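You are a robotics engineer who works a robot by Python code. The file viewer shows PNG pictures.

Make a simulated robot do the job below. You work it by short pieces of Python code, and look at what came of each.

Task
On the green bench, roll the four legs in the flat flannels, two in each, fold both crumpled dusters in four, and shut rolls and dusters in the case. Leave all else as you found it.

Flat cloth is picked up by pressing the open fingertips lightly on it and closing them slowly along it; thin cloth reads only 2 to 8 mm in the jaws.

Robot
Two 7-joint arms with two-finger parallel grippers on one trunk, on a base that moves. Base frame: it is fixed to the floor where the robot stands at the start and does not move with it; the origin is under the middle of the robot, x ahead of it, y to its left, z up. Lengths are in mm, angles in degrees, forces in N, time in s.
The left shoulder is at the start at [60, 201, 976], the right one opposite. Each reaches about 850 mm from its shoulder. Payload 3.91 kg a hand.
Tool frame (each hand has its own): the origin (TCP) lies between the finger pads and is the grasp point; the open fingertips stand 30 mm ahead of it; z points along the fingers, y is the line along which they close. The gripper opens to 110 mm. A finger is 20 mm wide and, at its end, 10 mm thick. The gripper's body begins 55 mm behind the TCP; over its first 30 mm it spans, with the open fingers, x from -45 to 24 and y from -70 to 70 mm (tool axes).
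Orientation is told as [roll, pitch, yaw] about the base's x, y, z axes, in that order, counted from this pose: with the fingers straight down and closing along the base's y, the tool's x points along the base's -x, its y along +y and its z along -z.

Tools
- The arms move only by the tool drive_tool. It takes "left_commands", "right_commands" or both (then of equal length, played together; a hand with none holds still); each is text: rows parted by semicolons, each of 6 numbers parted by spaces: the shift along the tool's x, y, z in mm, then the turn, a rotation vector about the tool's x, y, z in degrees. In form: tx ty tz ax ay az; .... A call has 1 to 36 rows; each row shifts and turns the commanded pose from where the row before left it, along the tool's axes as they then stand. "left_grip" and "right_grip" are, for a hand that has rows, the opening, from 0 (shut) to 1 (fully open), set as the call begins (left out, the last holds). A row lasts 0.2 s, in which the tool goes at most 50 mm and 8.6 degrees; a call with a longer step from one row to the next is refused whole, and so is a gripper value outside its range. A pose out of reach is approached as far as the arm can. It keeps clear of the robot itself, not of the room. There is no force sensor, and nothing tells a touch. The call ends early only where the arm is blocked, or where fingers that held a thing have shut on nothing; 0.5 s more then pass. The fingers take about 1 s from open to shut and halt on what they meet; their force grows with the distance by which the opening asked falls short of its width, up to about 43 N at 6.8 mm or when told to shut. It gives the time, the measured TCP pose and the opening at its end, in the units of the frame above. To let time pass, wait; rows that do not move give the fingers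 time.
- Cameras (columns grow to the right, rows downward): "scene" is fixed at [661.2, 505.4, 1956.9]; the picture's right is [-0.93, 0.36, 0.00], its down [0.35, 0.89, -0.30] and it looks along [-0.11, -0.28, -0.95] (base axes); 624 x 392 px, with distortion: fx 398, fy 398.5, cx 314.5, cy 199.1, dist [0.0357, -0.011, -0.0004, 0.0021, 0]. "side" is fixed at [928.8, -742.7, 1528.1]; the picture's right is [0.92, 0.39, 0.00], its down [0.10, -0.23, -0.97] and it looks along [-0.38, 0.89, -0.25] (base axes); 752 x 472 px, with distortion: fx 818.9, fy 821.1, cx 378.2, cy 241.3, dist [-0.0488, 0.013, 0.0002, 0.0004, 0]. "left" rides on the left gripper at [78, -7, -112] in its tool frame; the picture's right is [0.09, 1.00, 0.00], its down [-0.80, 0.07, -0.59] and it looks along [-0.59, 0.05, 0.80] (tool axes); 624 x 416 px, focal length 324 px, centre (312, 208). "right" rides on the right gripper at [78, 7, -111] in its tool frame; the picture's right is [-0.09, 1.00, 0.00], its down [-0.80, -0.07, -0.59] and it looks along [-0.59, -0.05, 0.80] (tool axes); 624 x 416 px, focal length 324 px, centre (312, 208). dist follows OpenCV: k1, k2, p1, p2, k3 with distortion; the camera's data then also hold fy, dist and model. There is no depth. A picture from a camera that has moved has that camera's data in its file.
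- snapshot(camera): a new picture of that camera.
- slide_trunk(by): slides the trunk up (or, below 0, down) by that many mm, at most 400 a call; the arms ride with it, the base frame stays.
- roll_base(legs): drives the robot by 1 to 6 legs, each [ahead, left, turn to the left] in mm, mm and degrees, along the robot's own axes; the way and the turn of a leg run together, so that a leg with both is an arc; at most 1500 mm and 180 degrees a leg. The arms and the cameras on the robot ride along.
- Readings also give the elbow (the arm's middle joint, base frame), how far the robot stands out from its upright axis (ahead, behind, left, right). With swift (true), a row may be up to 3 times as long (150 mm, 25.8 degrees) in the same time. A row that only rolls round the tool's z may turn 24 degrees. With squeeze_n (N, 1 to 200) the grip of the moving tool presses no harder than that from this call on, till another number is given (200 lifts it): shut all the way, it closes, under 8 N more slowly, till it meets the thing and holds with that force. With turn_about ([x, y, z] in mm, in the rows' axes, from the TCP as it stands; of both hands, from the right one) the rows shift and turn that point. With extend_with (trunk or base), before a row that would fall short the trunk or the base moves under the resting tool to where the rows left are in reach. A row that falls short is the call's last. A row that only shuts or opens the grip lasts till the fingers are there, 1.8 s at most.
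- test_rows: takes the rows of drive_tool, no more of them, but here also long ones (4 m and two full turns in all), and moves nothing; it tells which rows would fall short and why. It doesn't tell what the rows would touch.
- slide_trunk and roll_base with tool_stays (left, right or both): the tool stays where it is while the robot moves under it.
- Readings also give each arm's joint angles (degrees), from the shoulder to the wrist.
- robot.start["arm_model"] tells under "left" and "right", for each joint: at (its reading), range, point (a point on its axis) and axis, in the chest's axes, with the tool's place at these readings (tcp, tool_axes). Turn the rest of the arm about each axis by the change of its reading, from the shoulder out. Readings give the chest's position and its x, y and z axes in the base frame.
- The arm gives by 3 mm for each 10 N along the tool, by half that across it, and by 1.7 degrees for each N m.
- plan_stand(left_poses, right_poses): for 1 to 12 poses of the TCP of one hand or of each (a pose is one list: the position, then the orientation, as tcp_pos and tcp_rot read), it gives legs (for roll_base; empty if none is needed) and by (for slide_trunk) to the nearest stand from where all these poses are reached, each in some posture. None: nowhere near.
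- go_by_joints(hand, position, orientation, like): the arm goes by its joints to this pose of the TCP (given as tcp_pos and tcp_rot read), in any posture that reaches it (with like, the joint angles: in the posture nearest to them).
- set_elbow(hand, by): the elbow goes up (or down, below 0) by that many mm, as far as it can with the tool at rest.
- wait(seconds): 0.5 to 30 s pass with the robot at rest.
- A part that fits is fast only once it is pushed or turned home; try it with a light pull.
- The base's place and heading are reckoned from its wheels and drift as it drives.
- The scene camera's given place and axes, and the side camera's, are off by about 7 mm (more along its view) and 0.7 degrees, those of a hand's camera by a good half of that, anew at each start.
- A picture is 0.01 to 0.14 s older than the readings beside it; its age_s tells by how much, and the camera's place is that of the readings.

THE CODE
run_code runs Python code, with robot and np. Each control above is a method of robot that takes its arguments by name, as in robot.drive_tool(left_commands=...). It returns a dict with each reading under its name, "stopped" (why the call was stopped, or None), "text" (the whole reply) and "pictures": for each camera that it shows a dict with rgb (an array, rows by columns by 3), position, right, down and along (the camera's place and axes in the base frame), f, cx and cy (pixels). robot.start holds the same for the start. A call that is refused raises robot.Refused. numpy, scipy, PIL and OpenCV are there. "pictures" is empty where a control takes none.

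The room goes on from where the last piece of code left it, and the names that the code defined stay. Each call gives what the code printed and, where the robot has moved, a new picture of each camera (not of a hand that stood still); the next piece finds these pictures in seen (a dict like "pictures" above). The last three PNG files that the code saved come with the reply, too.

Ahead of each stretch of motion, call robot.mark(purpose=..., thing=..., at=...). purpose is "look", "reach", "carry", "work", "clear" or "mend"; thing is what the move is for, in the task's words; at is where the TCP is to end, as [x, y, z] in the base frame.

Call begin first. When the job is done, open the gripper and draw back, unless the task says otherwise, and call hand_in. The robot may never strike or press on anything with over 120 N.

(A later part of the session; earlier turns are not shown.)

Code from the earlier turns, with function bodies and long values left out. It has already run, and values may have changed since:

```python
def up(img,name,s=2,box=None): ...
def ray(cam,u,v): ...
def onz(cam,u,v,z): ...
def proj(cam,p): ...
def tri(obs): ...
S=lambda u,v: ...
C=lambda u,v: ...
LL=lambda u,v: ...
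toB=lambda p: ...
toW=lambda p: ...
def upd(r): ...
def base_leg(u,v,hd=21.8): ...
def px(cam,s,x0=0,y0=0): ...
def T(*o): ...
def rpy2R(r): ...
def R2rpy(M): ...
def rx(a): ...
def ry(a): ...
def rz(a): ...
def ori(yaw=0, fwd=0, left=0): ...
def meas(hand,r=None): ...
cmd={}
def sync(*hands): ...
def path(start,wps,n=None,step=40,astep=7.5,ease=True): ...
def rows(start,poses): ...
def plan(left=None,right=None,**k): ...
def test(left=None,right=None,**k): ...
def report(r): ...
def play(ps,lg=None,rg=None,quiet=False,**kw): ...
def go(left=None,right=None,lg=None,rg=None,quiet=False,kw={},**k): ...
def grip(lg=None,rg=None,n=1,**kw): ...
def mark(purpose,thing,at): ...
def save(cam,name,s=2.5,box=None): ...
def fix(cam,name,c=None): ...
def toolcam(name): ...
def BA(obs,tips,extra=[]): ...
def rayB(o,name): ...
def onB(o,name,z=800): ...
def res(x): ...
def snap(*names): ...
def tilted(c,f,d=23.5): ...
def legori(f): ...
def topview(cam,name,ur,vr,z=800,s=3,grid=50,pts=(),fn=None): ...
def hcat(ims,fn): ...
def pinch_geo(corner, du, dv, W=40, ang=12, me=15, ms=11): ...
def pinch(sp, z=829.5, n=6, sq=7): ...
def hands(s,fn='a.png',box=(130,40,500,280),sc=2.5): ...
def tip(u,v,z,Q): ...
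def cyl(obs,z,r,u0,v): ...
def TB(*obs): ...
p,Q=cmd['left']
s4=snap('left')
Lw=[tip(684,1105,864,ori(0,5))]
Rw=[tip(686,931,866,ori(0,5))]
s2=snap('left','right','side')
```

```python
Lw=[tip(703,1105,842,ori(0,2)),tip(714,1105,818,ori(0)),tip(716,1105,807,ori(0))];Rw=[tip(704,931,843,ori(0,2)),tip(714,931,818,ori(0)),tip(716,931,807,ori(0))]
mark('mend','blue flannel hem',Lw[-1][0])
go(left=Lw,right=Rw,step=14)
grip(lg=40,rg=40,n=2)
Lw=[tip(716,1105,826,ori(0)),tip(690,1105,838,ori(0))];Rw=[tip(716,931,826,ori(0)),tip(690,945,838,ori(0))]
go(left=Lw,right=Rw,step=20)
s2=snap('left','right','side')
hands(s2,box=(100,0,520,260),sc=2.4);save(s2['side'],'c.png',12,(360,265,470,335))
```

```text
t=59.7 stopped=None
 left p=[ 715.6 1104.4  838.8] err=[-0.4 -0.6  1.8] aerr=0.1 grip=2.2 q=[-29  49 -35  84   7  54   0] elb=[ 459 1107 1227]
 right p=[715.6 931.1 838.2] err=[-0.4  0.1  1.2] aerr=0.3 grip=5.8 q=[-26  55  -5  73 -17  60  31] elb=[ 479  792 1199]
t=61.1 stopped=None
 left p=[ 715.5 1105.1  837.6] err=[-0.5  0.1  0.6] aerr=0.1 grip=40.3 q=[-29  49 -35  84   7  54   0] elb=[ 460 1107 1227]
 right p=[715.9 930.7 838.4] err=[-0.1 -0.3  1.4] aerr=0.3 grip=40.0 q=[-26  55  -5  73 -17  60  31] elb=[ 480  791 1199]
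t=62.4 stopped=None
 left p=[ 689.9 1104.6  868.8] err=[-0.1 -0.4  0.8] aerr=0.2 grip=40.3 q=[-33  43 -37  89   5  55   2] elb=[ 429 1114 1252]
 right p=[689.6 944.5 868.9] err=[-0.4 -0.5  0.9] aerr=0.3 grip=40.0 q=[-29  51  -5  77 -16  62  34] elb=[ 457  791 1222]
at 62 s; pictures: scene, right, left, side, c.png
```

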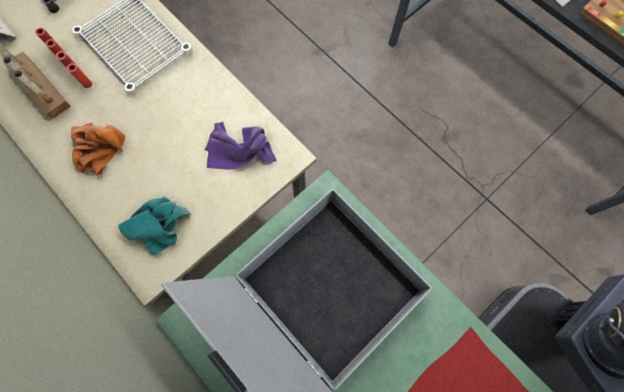

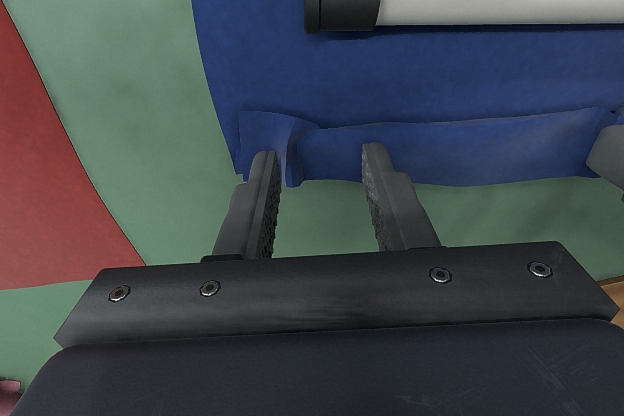

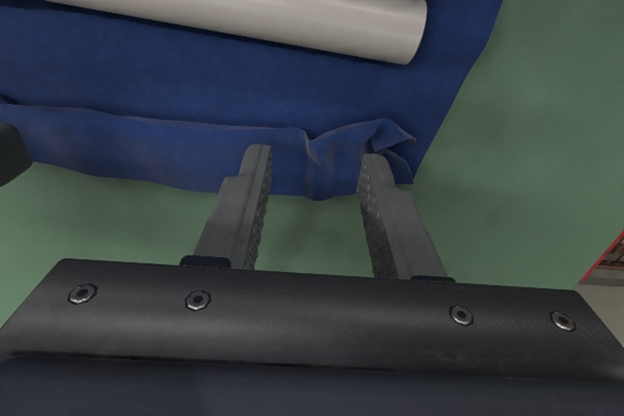

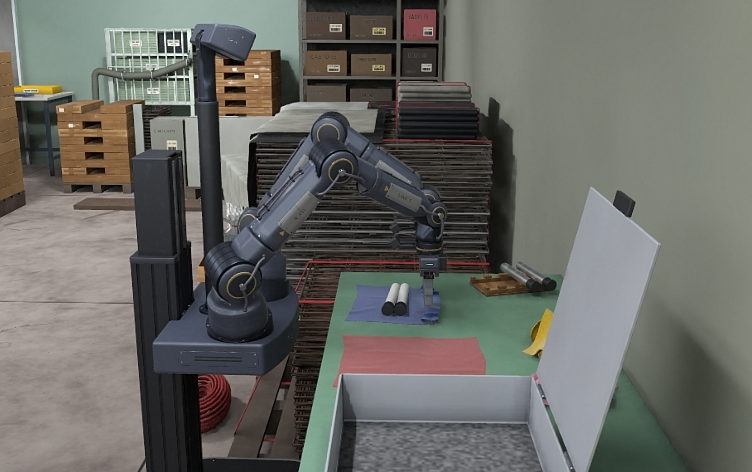

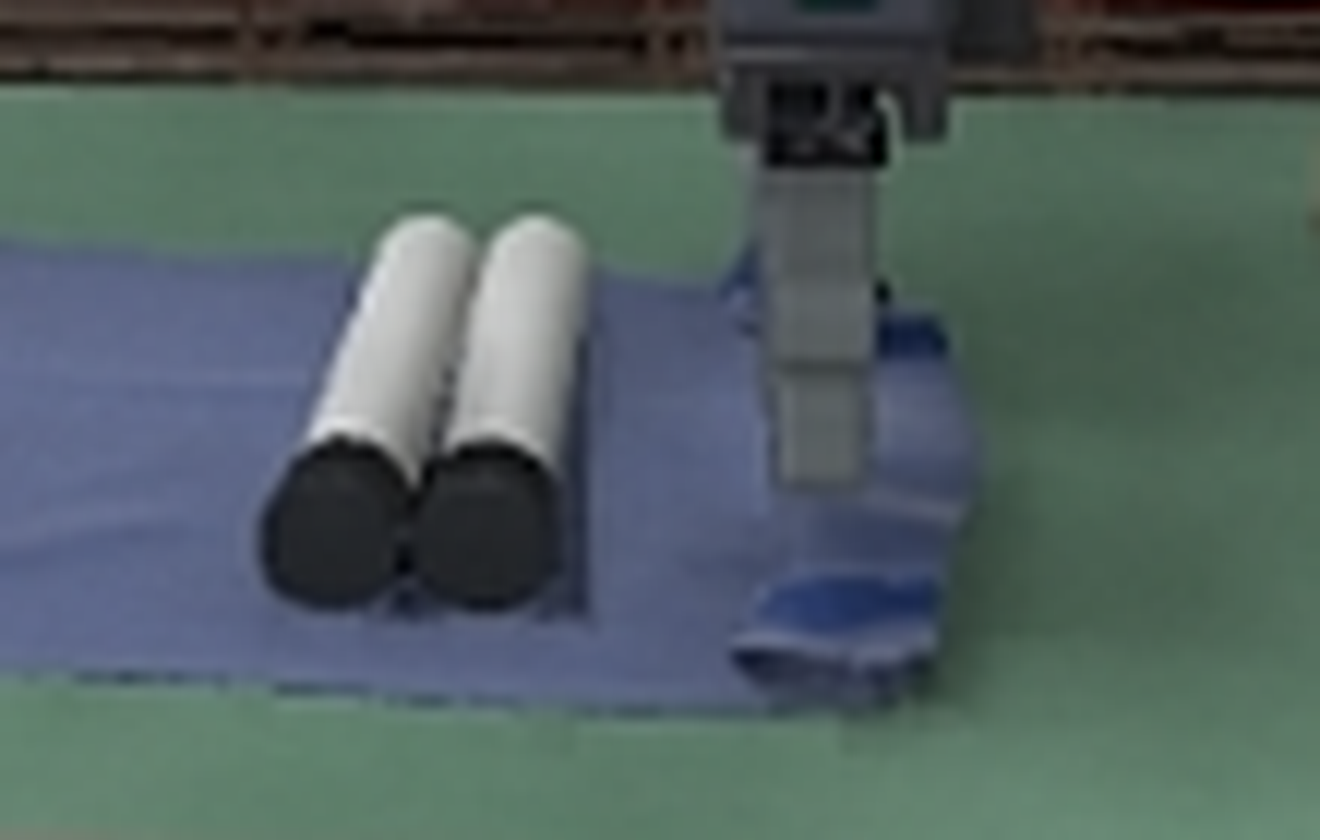

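```python
hcat([topview(s2['left'],'left',(600,780),(1000,1220),z=804,s=4,grid=20),topview(s2['right'],'right',(600,780),(860,1080),z=804,s=4,grid=20)],'b.png')
Lw=[tip(667,1110,826,ori(0)),tip(664,1112,808,ori(0)),tip(668,1112,802.6,ori(0))];Rw=[tip(667,945,826,ori(0)),tip(664,945,808,ori(0)),tip(668,945,802.4,ori(0))]
mark('mend','blue flannel hem',[720,1112,833])
go(left=Lw,right=Rw,step=20)
go(left=[tip(720,1112,802.6,ori(0))],right=[tip(720,945,802.4,ori(0))],step=12)
s2=snap('left','right','side')
hands(s2,box=(100,0,520,260),sc=2.4);save(s2['side'],'c.png',10,(360,265,490,335))
```

```text
t=63.7 stopped=None
 left p=[ 668.1 1111.8  833.7] err=[ 0.1 -0.2  1.1] aerr=0.1 grip=40.3 q=[-32  44 -36  96   5  48   1] elb=[ 434 1117 1249]
 right p=[666.9 945.  833.4] err=[-1.1  0.   1. ] aerr=0.3 grip=40.0 q=[-30  51  -5  84 -17  54  36] elb=[ 458  795 1220]
t=65.4 stopped=None
 left p=[ 719.4 1111.7  833.3] err=[-0.6 -0.3  0.7] aerr=0.1 grip=40.3 q=[-27  49 -34  83   6  54   0] elb=[ 465 1113 1224]
 right p=[719.3 944.4 833.4] err=[-0.7 -0.6  1. ] aerr=0.2 grip=40.0 q=[-27  57  -5  71 -16  61  32] elb=[ 484  801 1192]
at 65 s; pictures: scene, right, left, side, b.png, c.png
```

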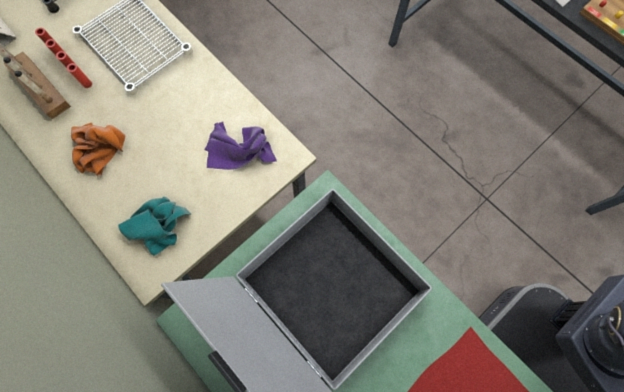

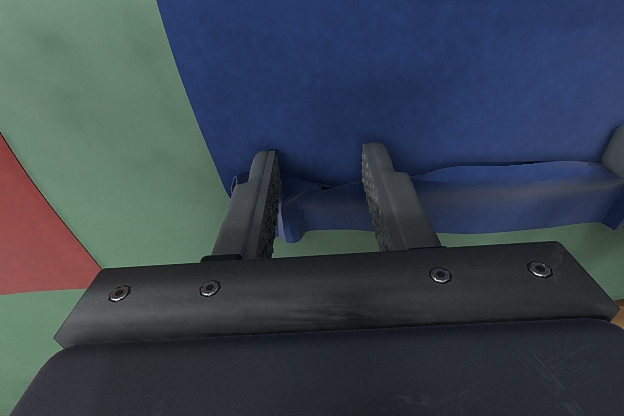

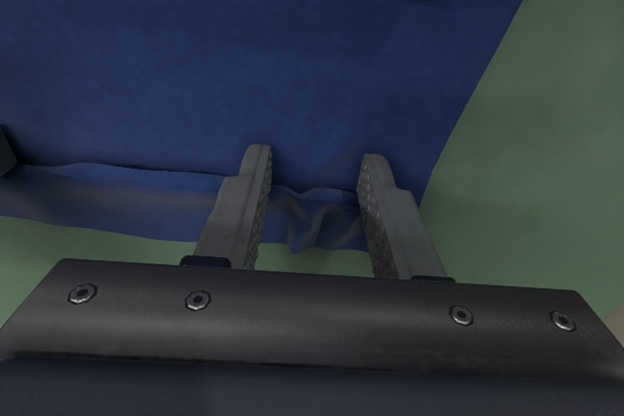

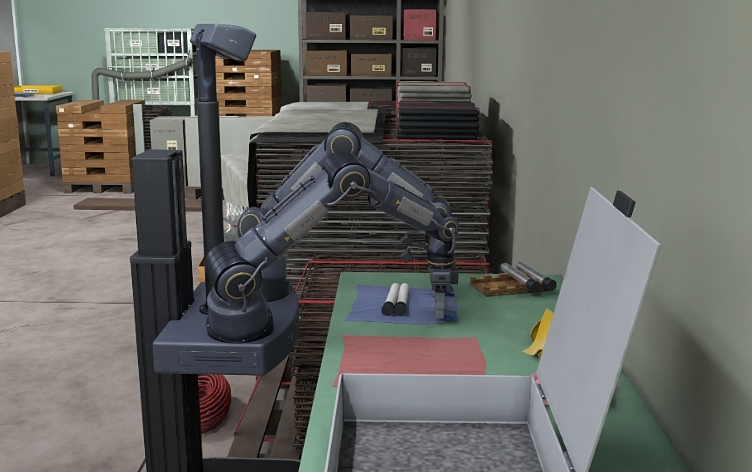

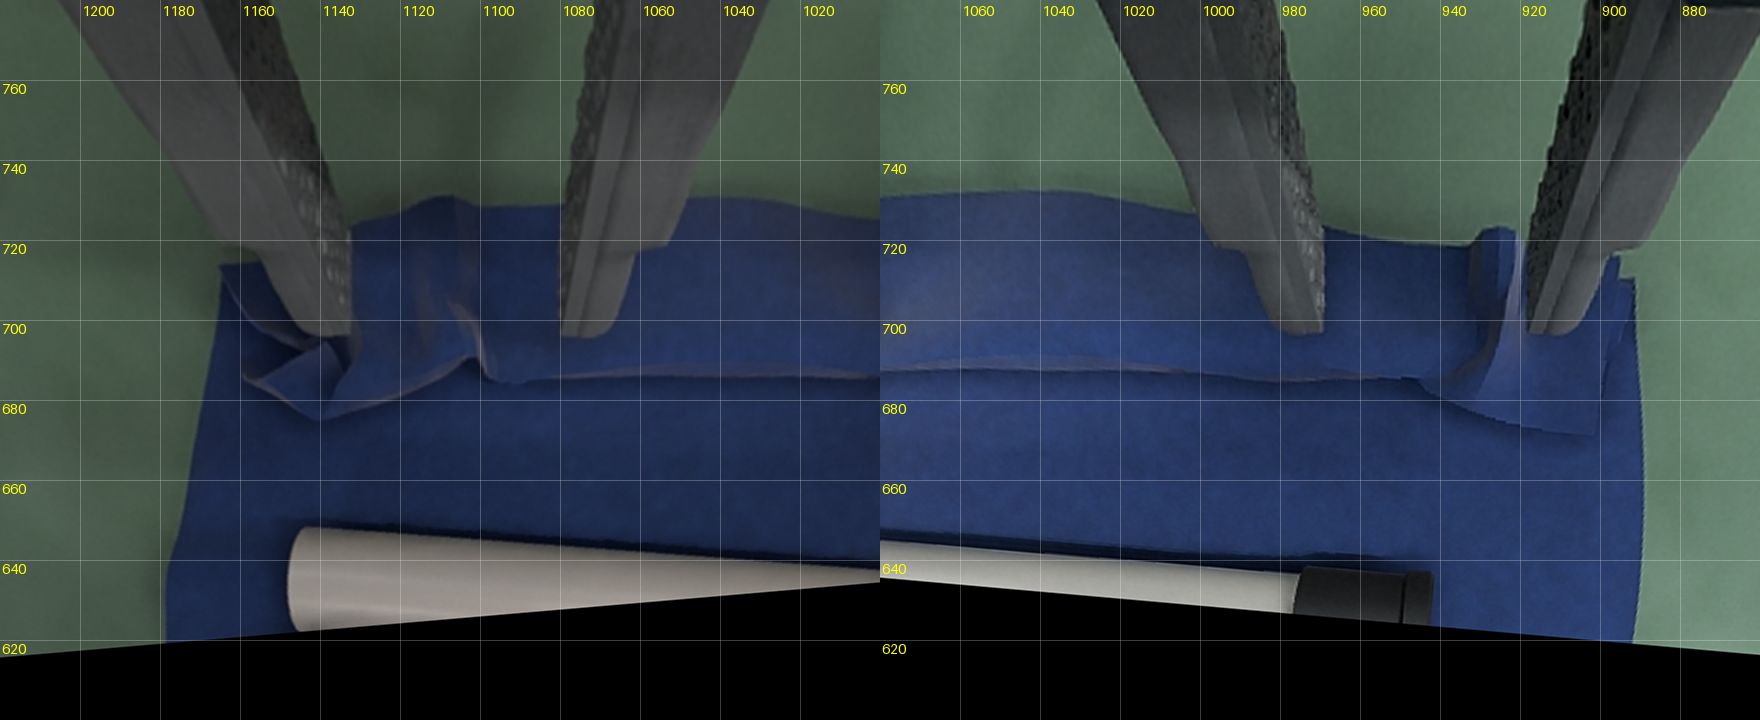

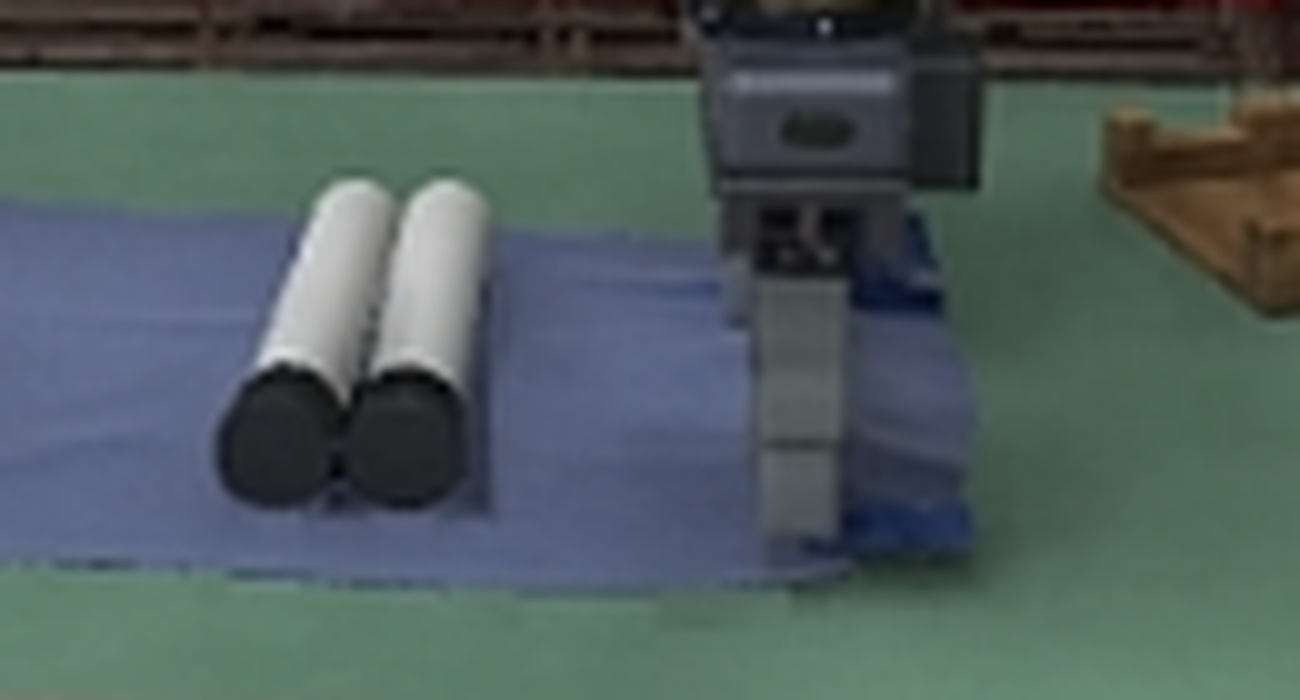

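```python
mark('mend','blue flannel hem',[785,1112,833])
go(left=[tip(785,1112,802.6,ori(0))],right=[tip(783,945,802.4,ori(0))],step=14)
s2=snap('left','right','side')
hands(s2,box=(100,0,520,260),sc=2.4);save(s2['side'],'c.png',10,(360,265,490,335))
```

```text
t=66.9 stopped=None
 left p=[ 784.5 1112.4  833. ] err=[-0.5  0.4  0.4] aerr=0.2 grip=40.3 q=[-21  58 -33  64   9  63  -1] elb=[ 503 1109 1181]
 right p=[782.3 944.8 833.1] err=[-0.7 -0.2  0.7] aerr=0.2 grip=40.0 q=[-23  67  -4  51 -16  70  27] elb=[ 515  813 1144]
at 67 s; pictures: scene, right, left, side, c.png
```

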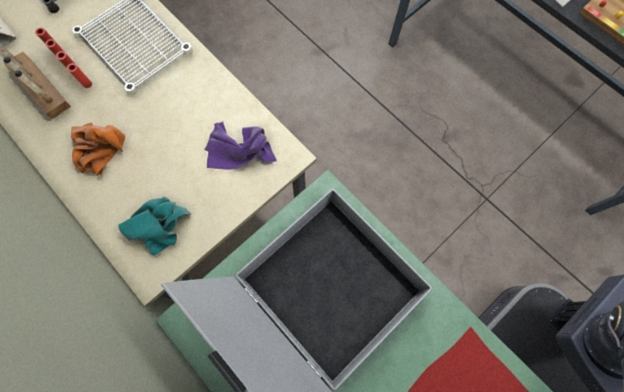

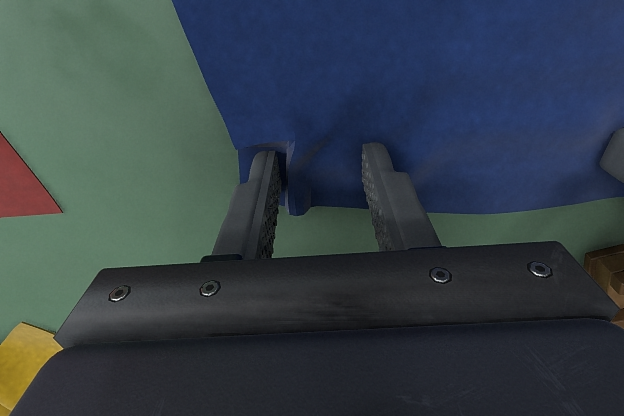

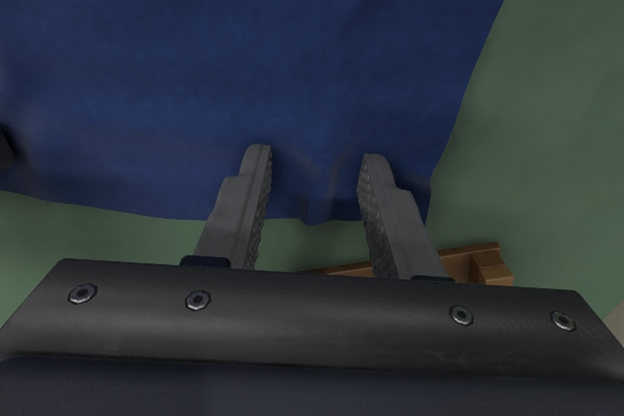

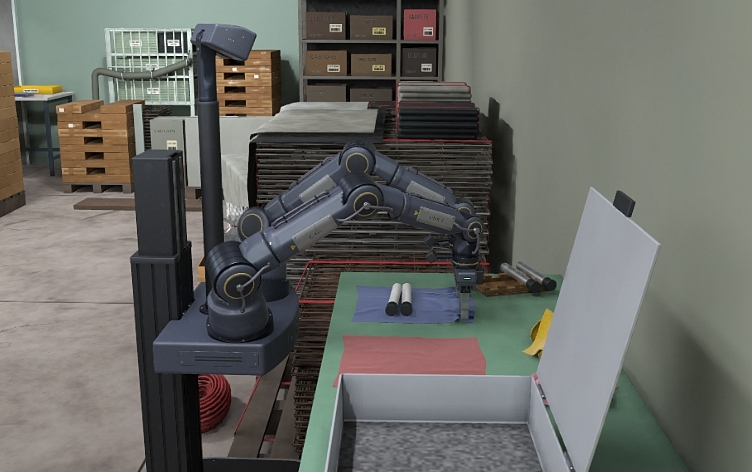

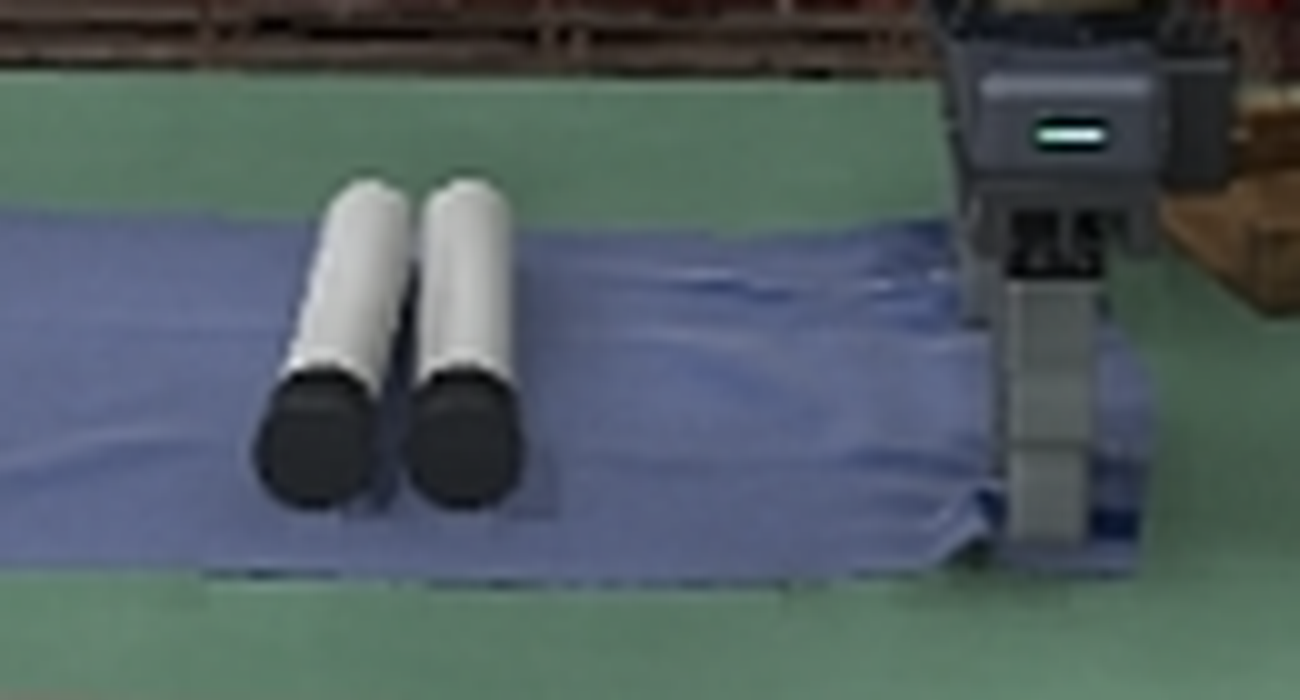

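```python
Lw=[tip(780,1114,835,ori(-5)),tip(650,1145,880,ori(-50)),tip(506,1166,845,ori(-90))];Rw=[tip(778,943,835,ori(5)),tip(650,932,880,ori(50)),tip(502,924,845,ori(90))]
print(test(left=Lw,right=Rw))
mark('reach','blue flannel near corners',Lw[-1][0])
go(left=Lw,right=Rw,lg=26,rg=26)
s2=snap('left','right','side')
hcat([topview(s2['left'],'left',(440,680),(1020,1220),z=801.5,s=4,grid=20),topview(s2['right'],'right',(440,680),(870,1070),z=801.5,s=4,grid=20)],'b.png')
```

```text
every row is in reach
t=70.2 stopped=None
 left p=[ 505.7 1166.4  875.1] err=[-0.3  0.4  0.1] aerr=0.1 grip=25.3 q=[-24  10 -22 128 -23  46 -70] elb=[ 293 1242 1298]
 right p=[501.5 924.9 875.5] err=[-0.5  0.9  0.5] aerr=0.4 grip=25.0 q=[-25  30  15 117 -30  52 -29] elb=[ 381  713 1276]
at 70 s; pictures: scene, right, left, side, b.png
```

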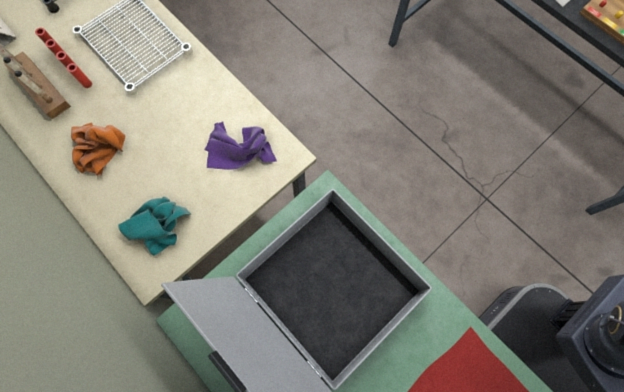

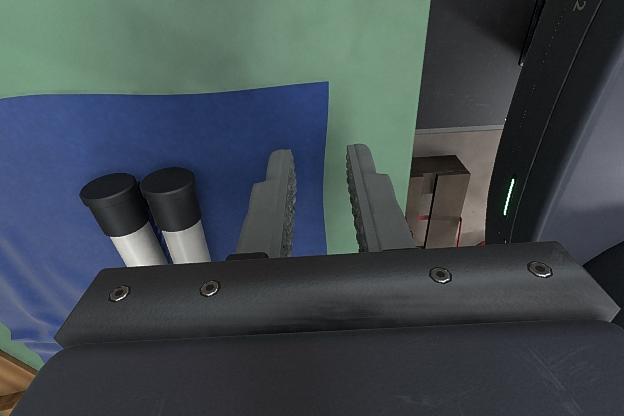

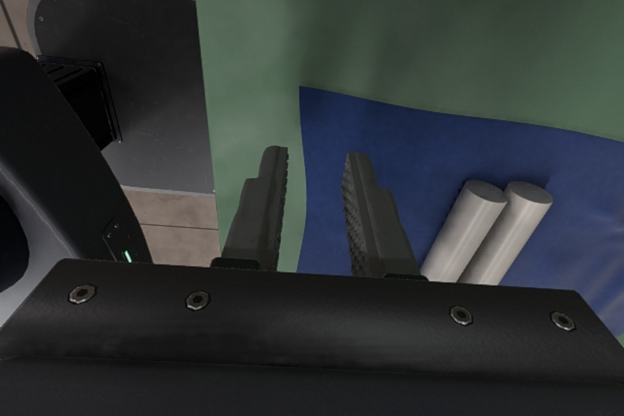

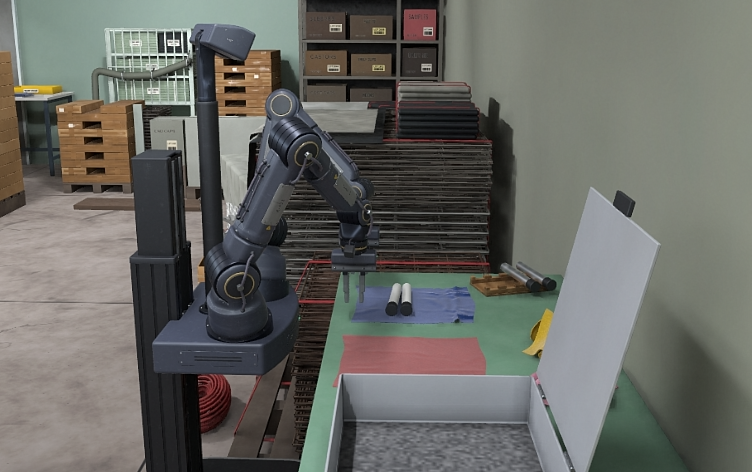

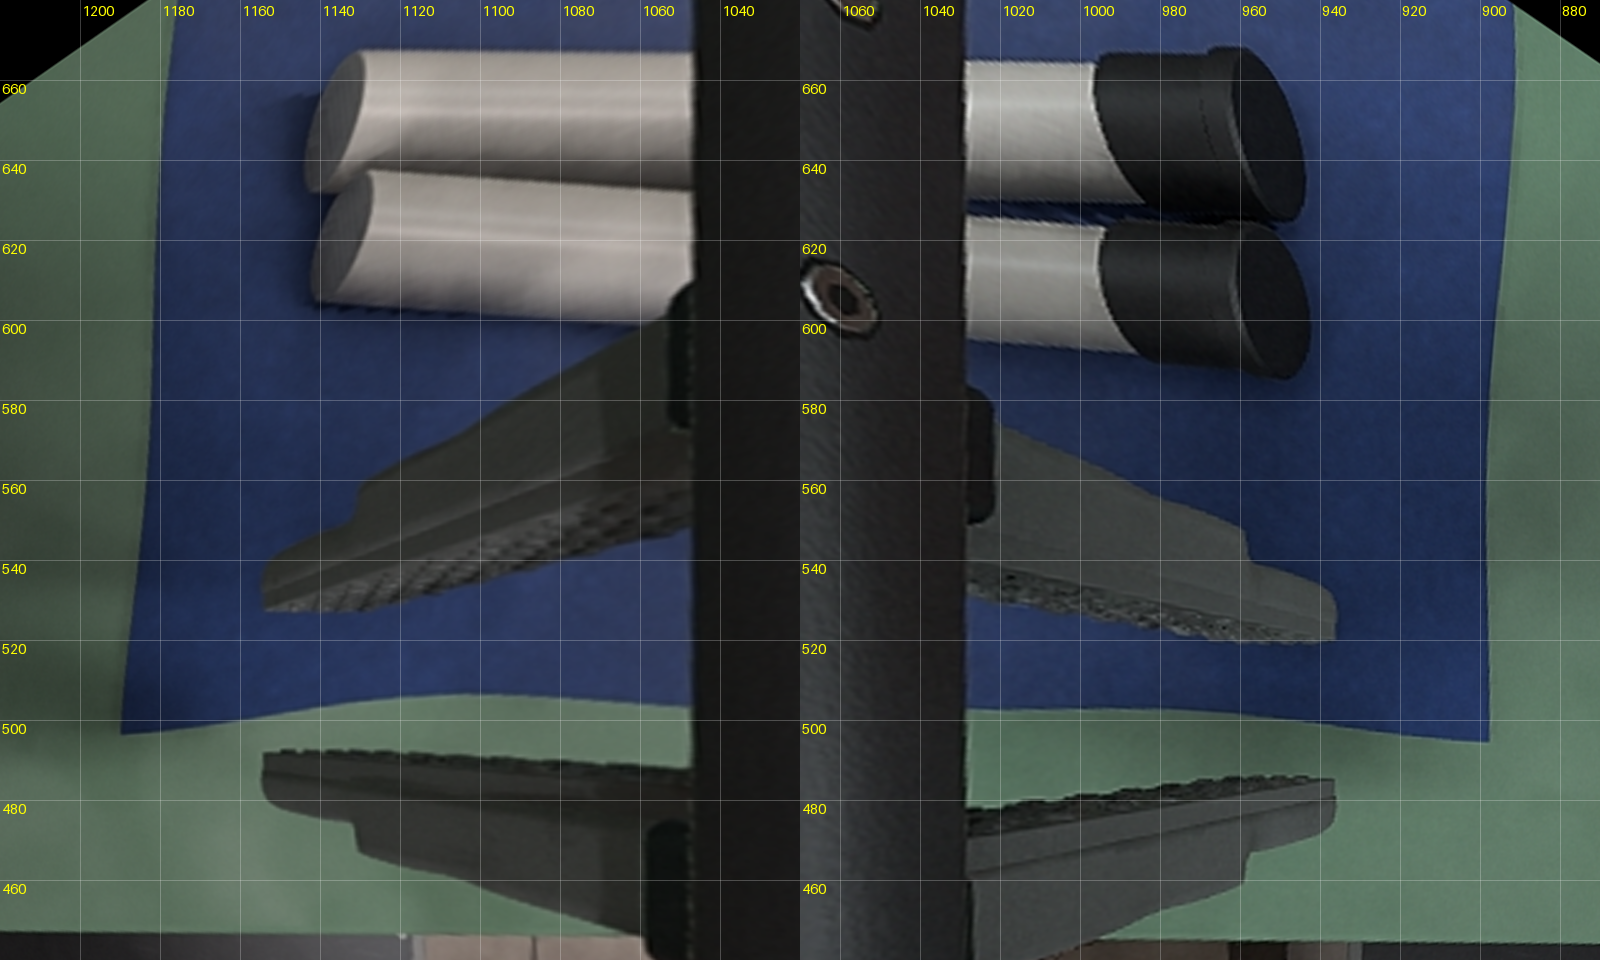

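```python
Lw=[tip(516.5,1168,812,ori(-90)),tip(516.5,1168,799.8,ori(-90))];Rw=[tip(514,920,812,ori(90)),tip(514,920,799.5,ori(90))]
mark('reach','blue flannel near corners',Lw[-1][0])
go(left=Lw,right=Rw,step=16)
s3=snap('left','right');hands(s3,'a.png',box=(200,70,440,230),sc=4)
mark('work','blue flannel near corners',[527,1168,830])
pinch({'left':[10,0],'right':[10,0]},z=829.7,n=3,sq=15)
s3=snap('left','right');hands(s3,'b.png',box=(200,70,440,230),sc=4)
```

```text
t=71.4 stopped=None
 left p=[ 516.5 1167.7  831.3] err=[-0.  -0.3  1.5] aerr=0.2 grip=25.3 q=[-22  19 -25 128 -21  35 -73] elb=[ 341 1219 1291]
 right p=[513.1 920.5 831.5] err=[-0.9  0.5  2. ] aerr=0.3 grip=25.0 q=[-24  36  12 118 -35  44 -27] elb=[ 410  729 1261]
t=74.2 stopped=None
 left p=[ 525.9 1167.9  831.3] err=[-0.6 -0.1  1.6] aerr=0.2 grip=1.9 q=[-21  20 -25 126 -20  36 -74] elb=[ 347 1218 1289]
 right p=[523.7 920.3 831.6] err=[-0.3  0.3  1.9] aerr=0.4 grip=1.9 q=[-23  37  12 116 -35  45 -29] elb=[ 415  728 1258]
at 74 s; pictures: scene, right, left, side, a.png, b.png
```

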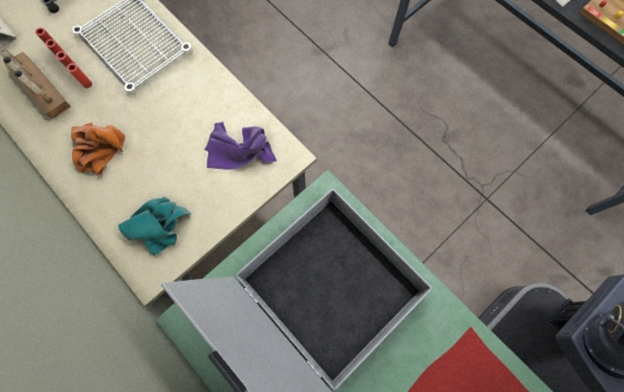

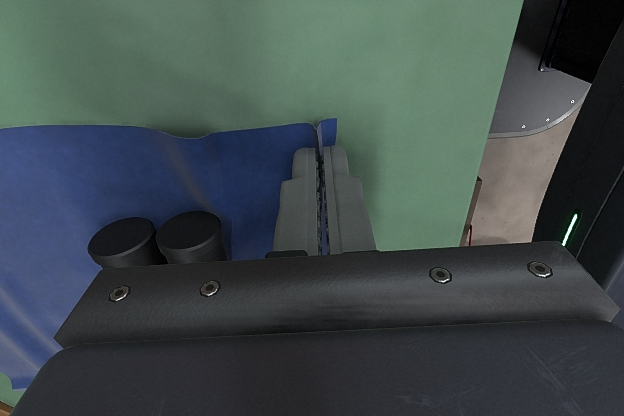

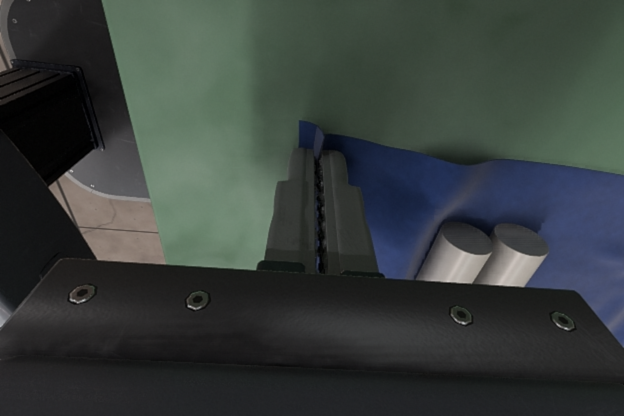

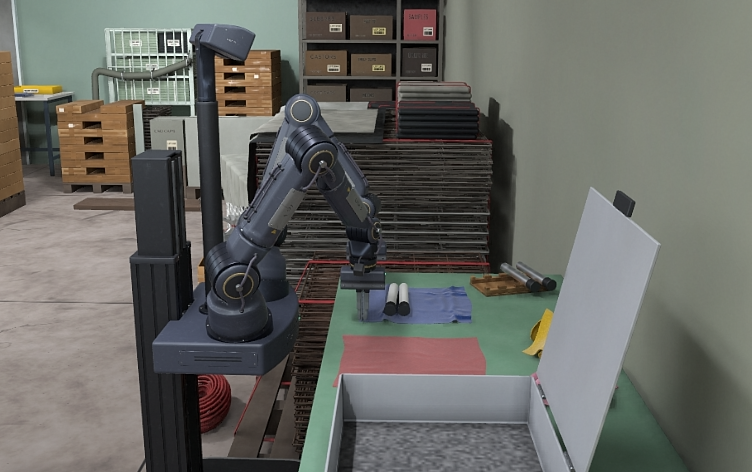

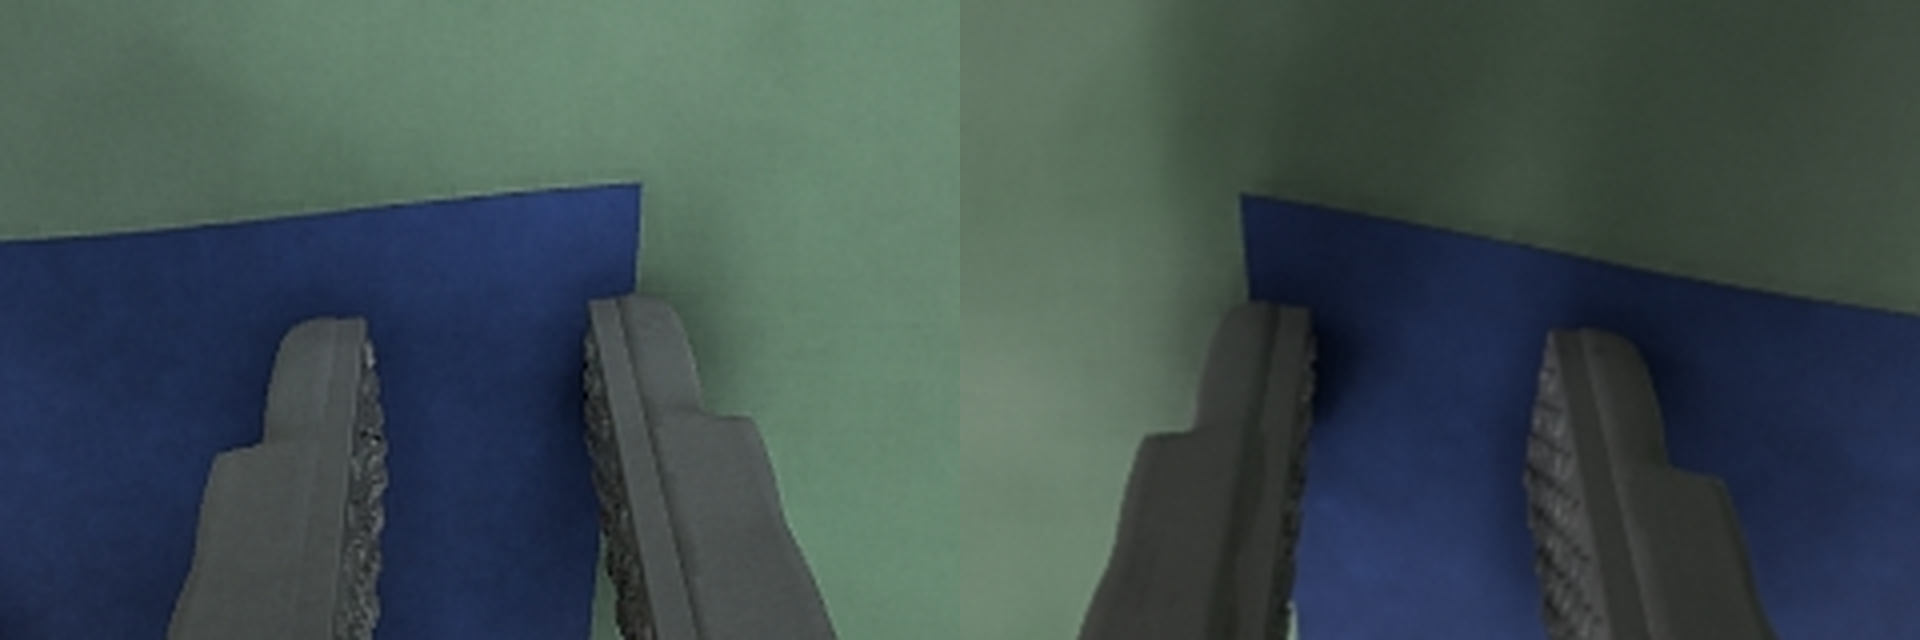

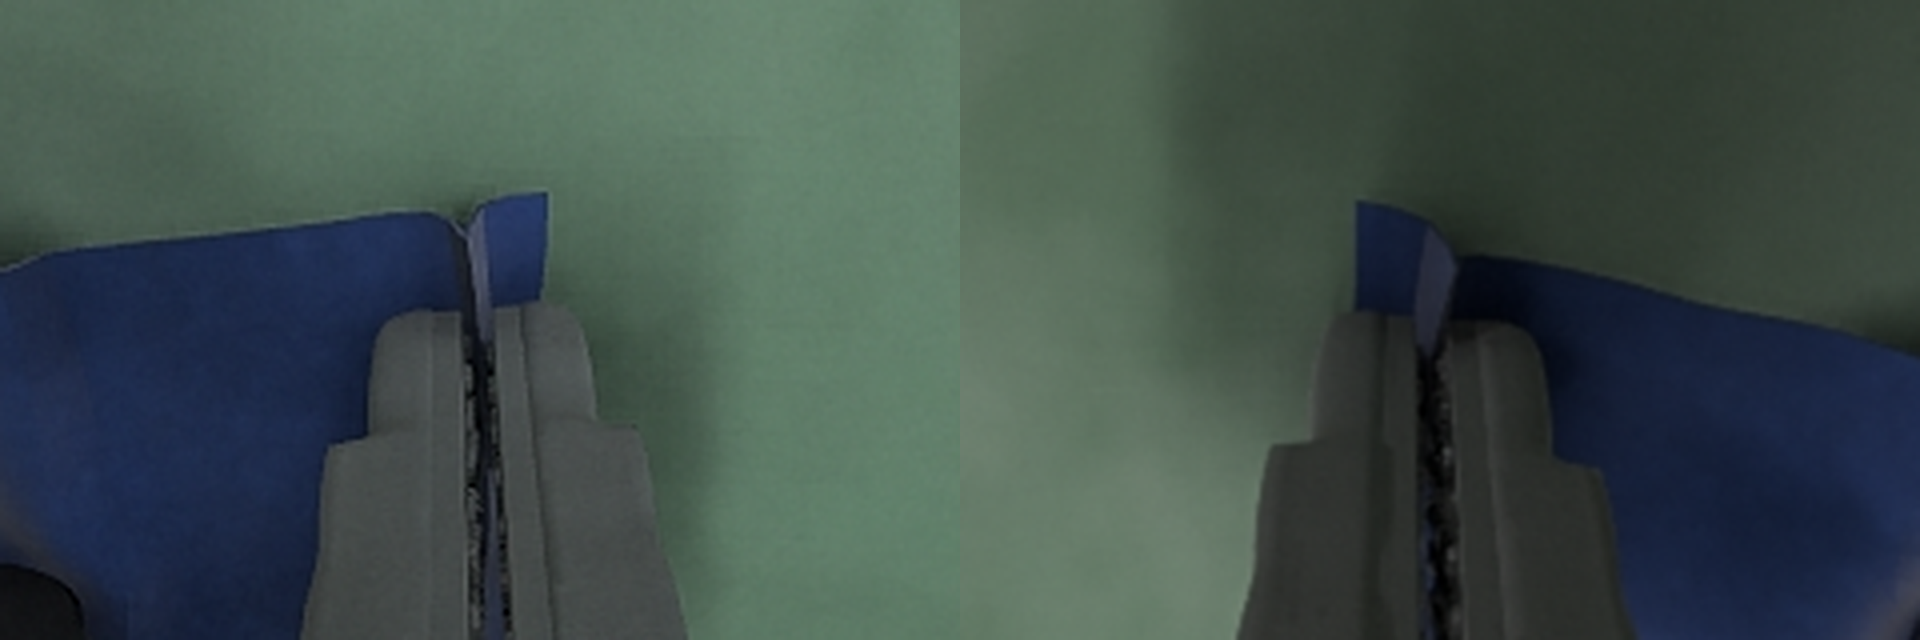

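```python
arc=[(3,812,0),(14,832,-5),(38,848,-12),(70,853,-22),(98,848,-30),(113,838,-35)]
Lw=[tip(526.5+d*1.02,1167.5,z,ori(-90,f)) for d,z,f in arc];Rw=[tip(524+d*.95,920.5,z+1,ori(90,f)) for d,z,f in arc]
print(test(left=Lw,right=Rw,step=18,astep=5))
mark('work','blue flannel over the legs',Lw[-1][0])
go(left=Lw,right=Rw,step=18,astep=5)
s2=snap('left','right','side')
hands(s2,box=(100,20,520,260),sc=2.4);save(s2['side'],'c.png',10,(360,255,490,335))
```

```text
every row is in reach
t=76.8 stopped=None
 left p=[ 658.  1167.4  863.4] err=[-1.  -0.1  0.8] aerr=0.2 grip=1.9 q=[ -9  52 -18  68  -5  96 -88] elb=[ 500 1178 1186]
 right p=[647.6 920.5 864.1] err=[-1.   0.   0.5] aerr=0.2 grip=1.9 q=[-12  63  16  60 -16  99 -57] elb=[ 523  750 1142]
at 77 s; pictures: scene, right, left, side, c.png
```

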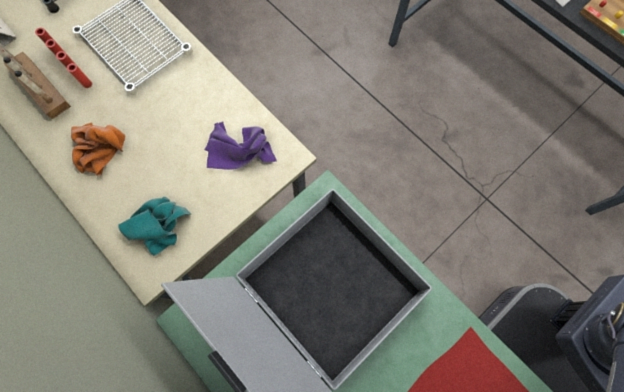

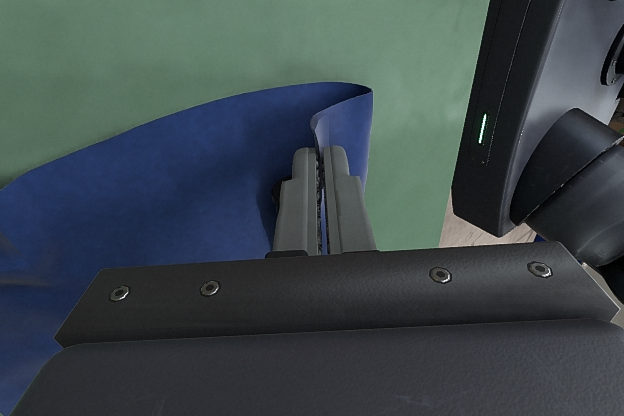

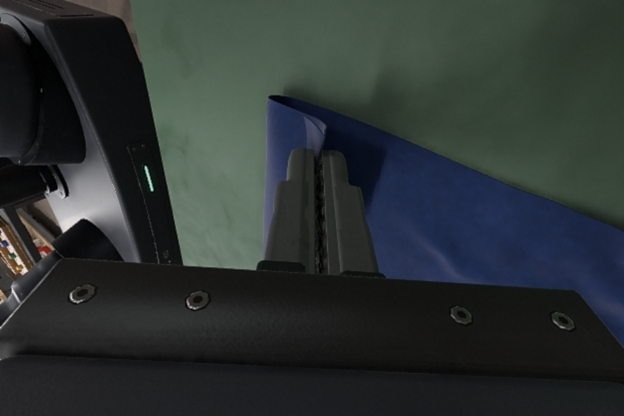

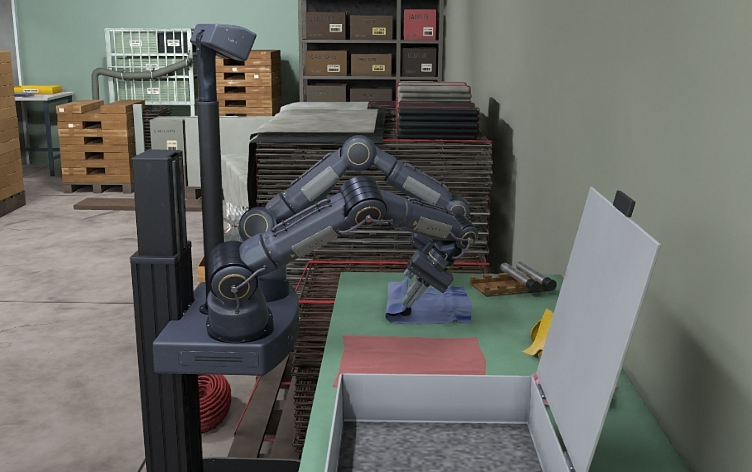

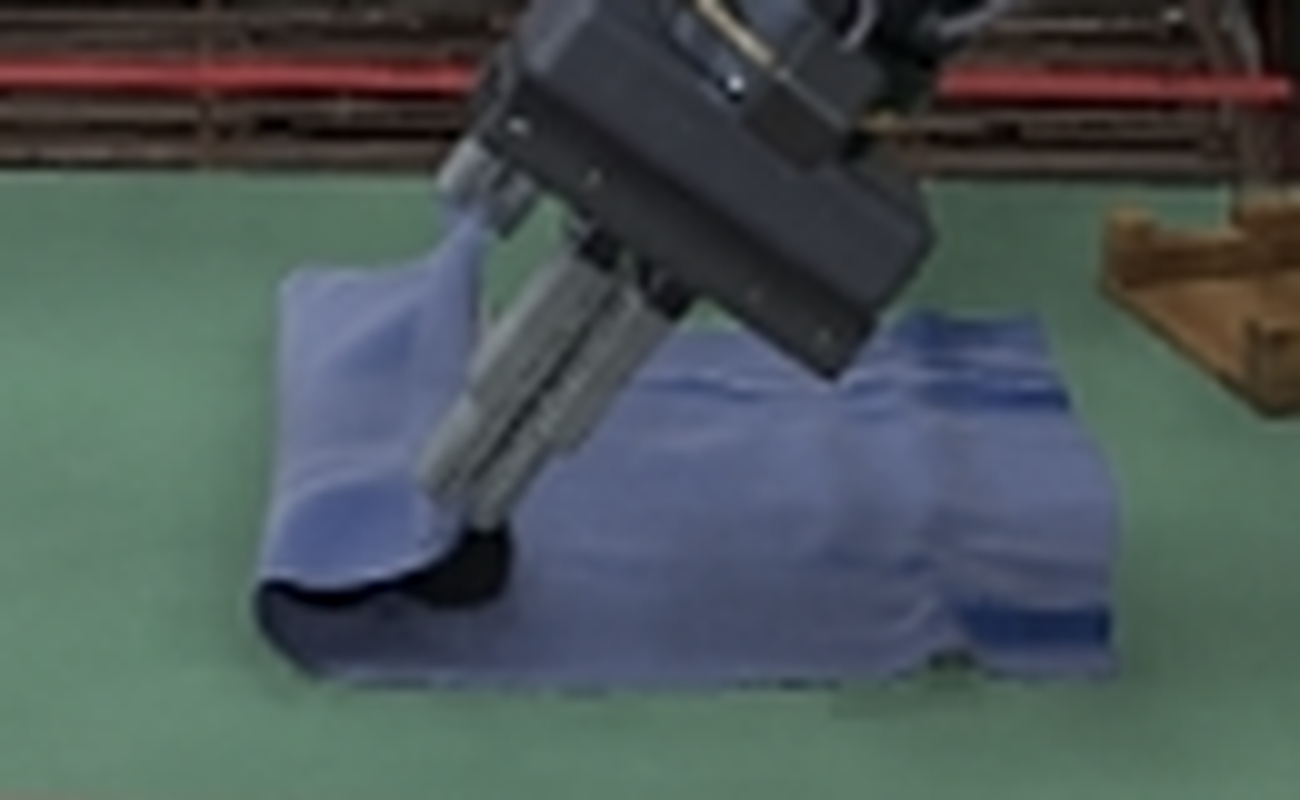

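```python
Lw=[tip(653,1167.5,831,ori(-90,-40))];Rw=[tip(643,920.5,833,ori(90,-40))]
mark('work','blue flannel over the legs',Lw[-1][0])
go(left=Lw,right=Rw,step=8,astep=4)
mark('clear','blue flannel',[690,1167,890])
grip(lg=22,rg=22,n=2)
Lw=[tip(672,1167.5,845,ori(-90,-36)),tip(720,1160,858,ori(-90,-15))];Rw=[tip(662,920.5,847,ori(90,-36)),tip(715,920.5,858,ori(90,-15))]
go(left=Lw,right=Rw,step=25,lg=26,rg=26)
s2=snap('left','right','side')
hands(s2,box=(0,20,624,260),sc=1.6);save(s2['side'],'c.png',10,(360,255,490,335))
```

```text
t=78.2 stopped=None
 left p=[ 672.  1167.1  854.7] err=[-0.3 -0.4  0.7] aerr=0.2 grip=1.9 q=[ -7  58 -18  59  -5 103 -89] elb=[ 523 1174 1155]
 right p=[661.9 920.7 856.9] err=[-0.4  0.2  0.9] aerr=0.1 grip=1.9 q=[-12  69  16  50 -15 106 -58] elb=[ 538  764 1111]
t=79.2 stopped=None
 left p=[ 671.4 1167.6  854.8] err=[-0.9  0.1  0.8] aerr=0.1 grip=22.1 q=[ -7  58 -18  59  -5 103 -89] elb=[ 522 1174 1156]
 right p=[662.2 920.5 857.2] err=[-0.1  0.   1.2] aerr=0.1 grip=22.1 q=[-12  69  16  50 -15 106 -58] elb=[ 538  764 1111]
t=80.8 stopped=None
 left p=[ 727.4 1160.   888.3] err=[-0.4  0.   1.3] aerr=0.4 grip=25.9 q=[-12  49 -19  64  -6  83 -87] elb=[ 486 1173 1203]
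 right p=[722.8 920.1 888.3] err=[ 0.  -0.4  1.3] aerr=0.1 grip=25.9 q=[-15  61  14  53 -23  90 -59] elb=[ 514  760 1157]
at 81 s; pictures: scene, right, left, side, a.png, c.png
```

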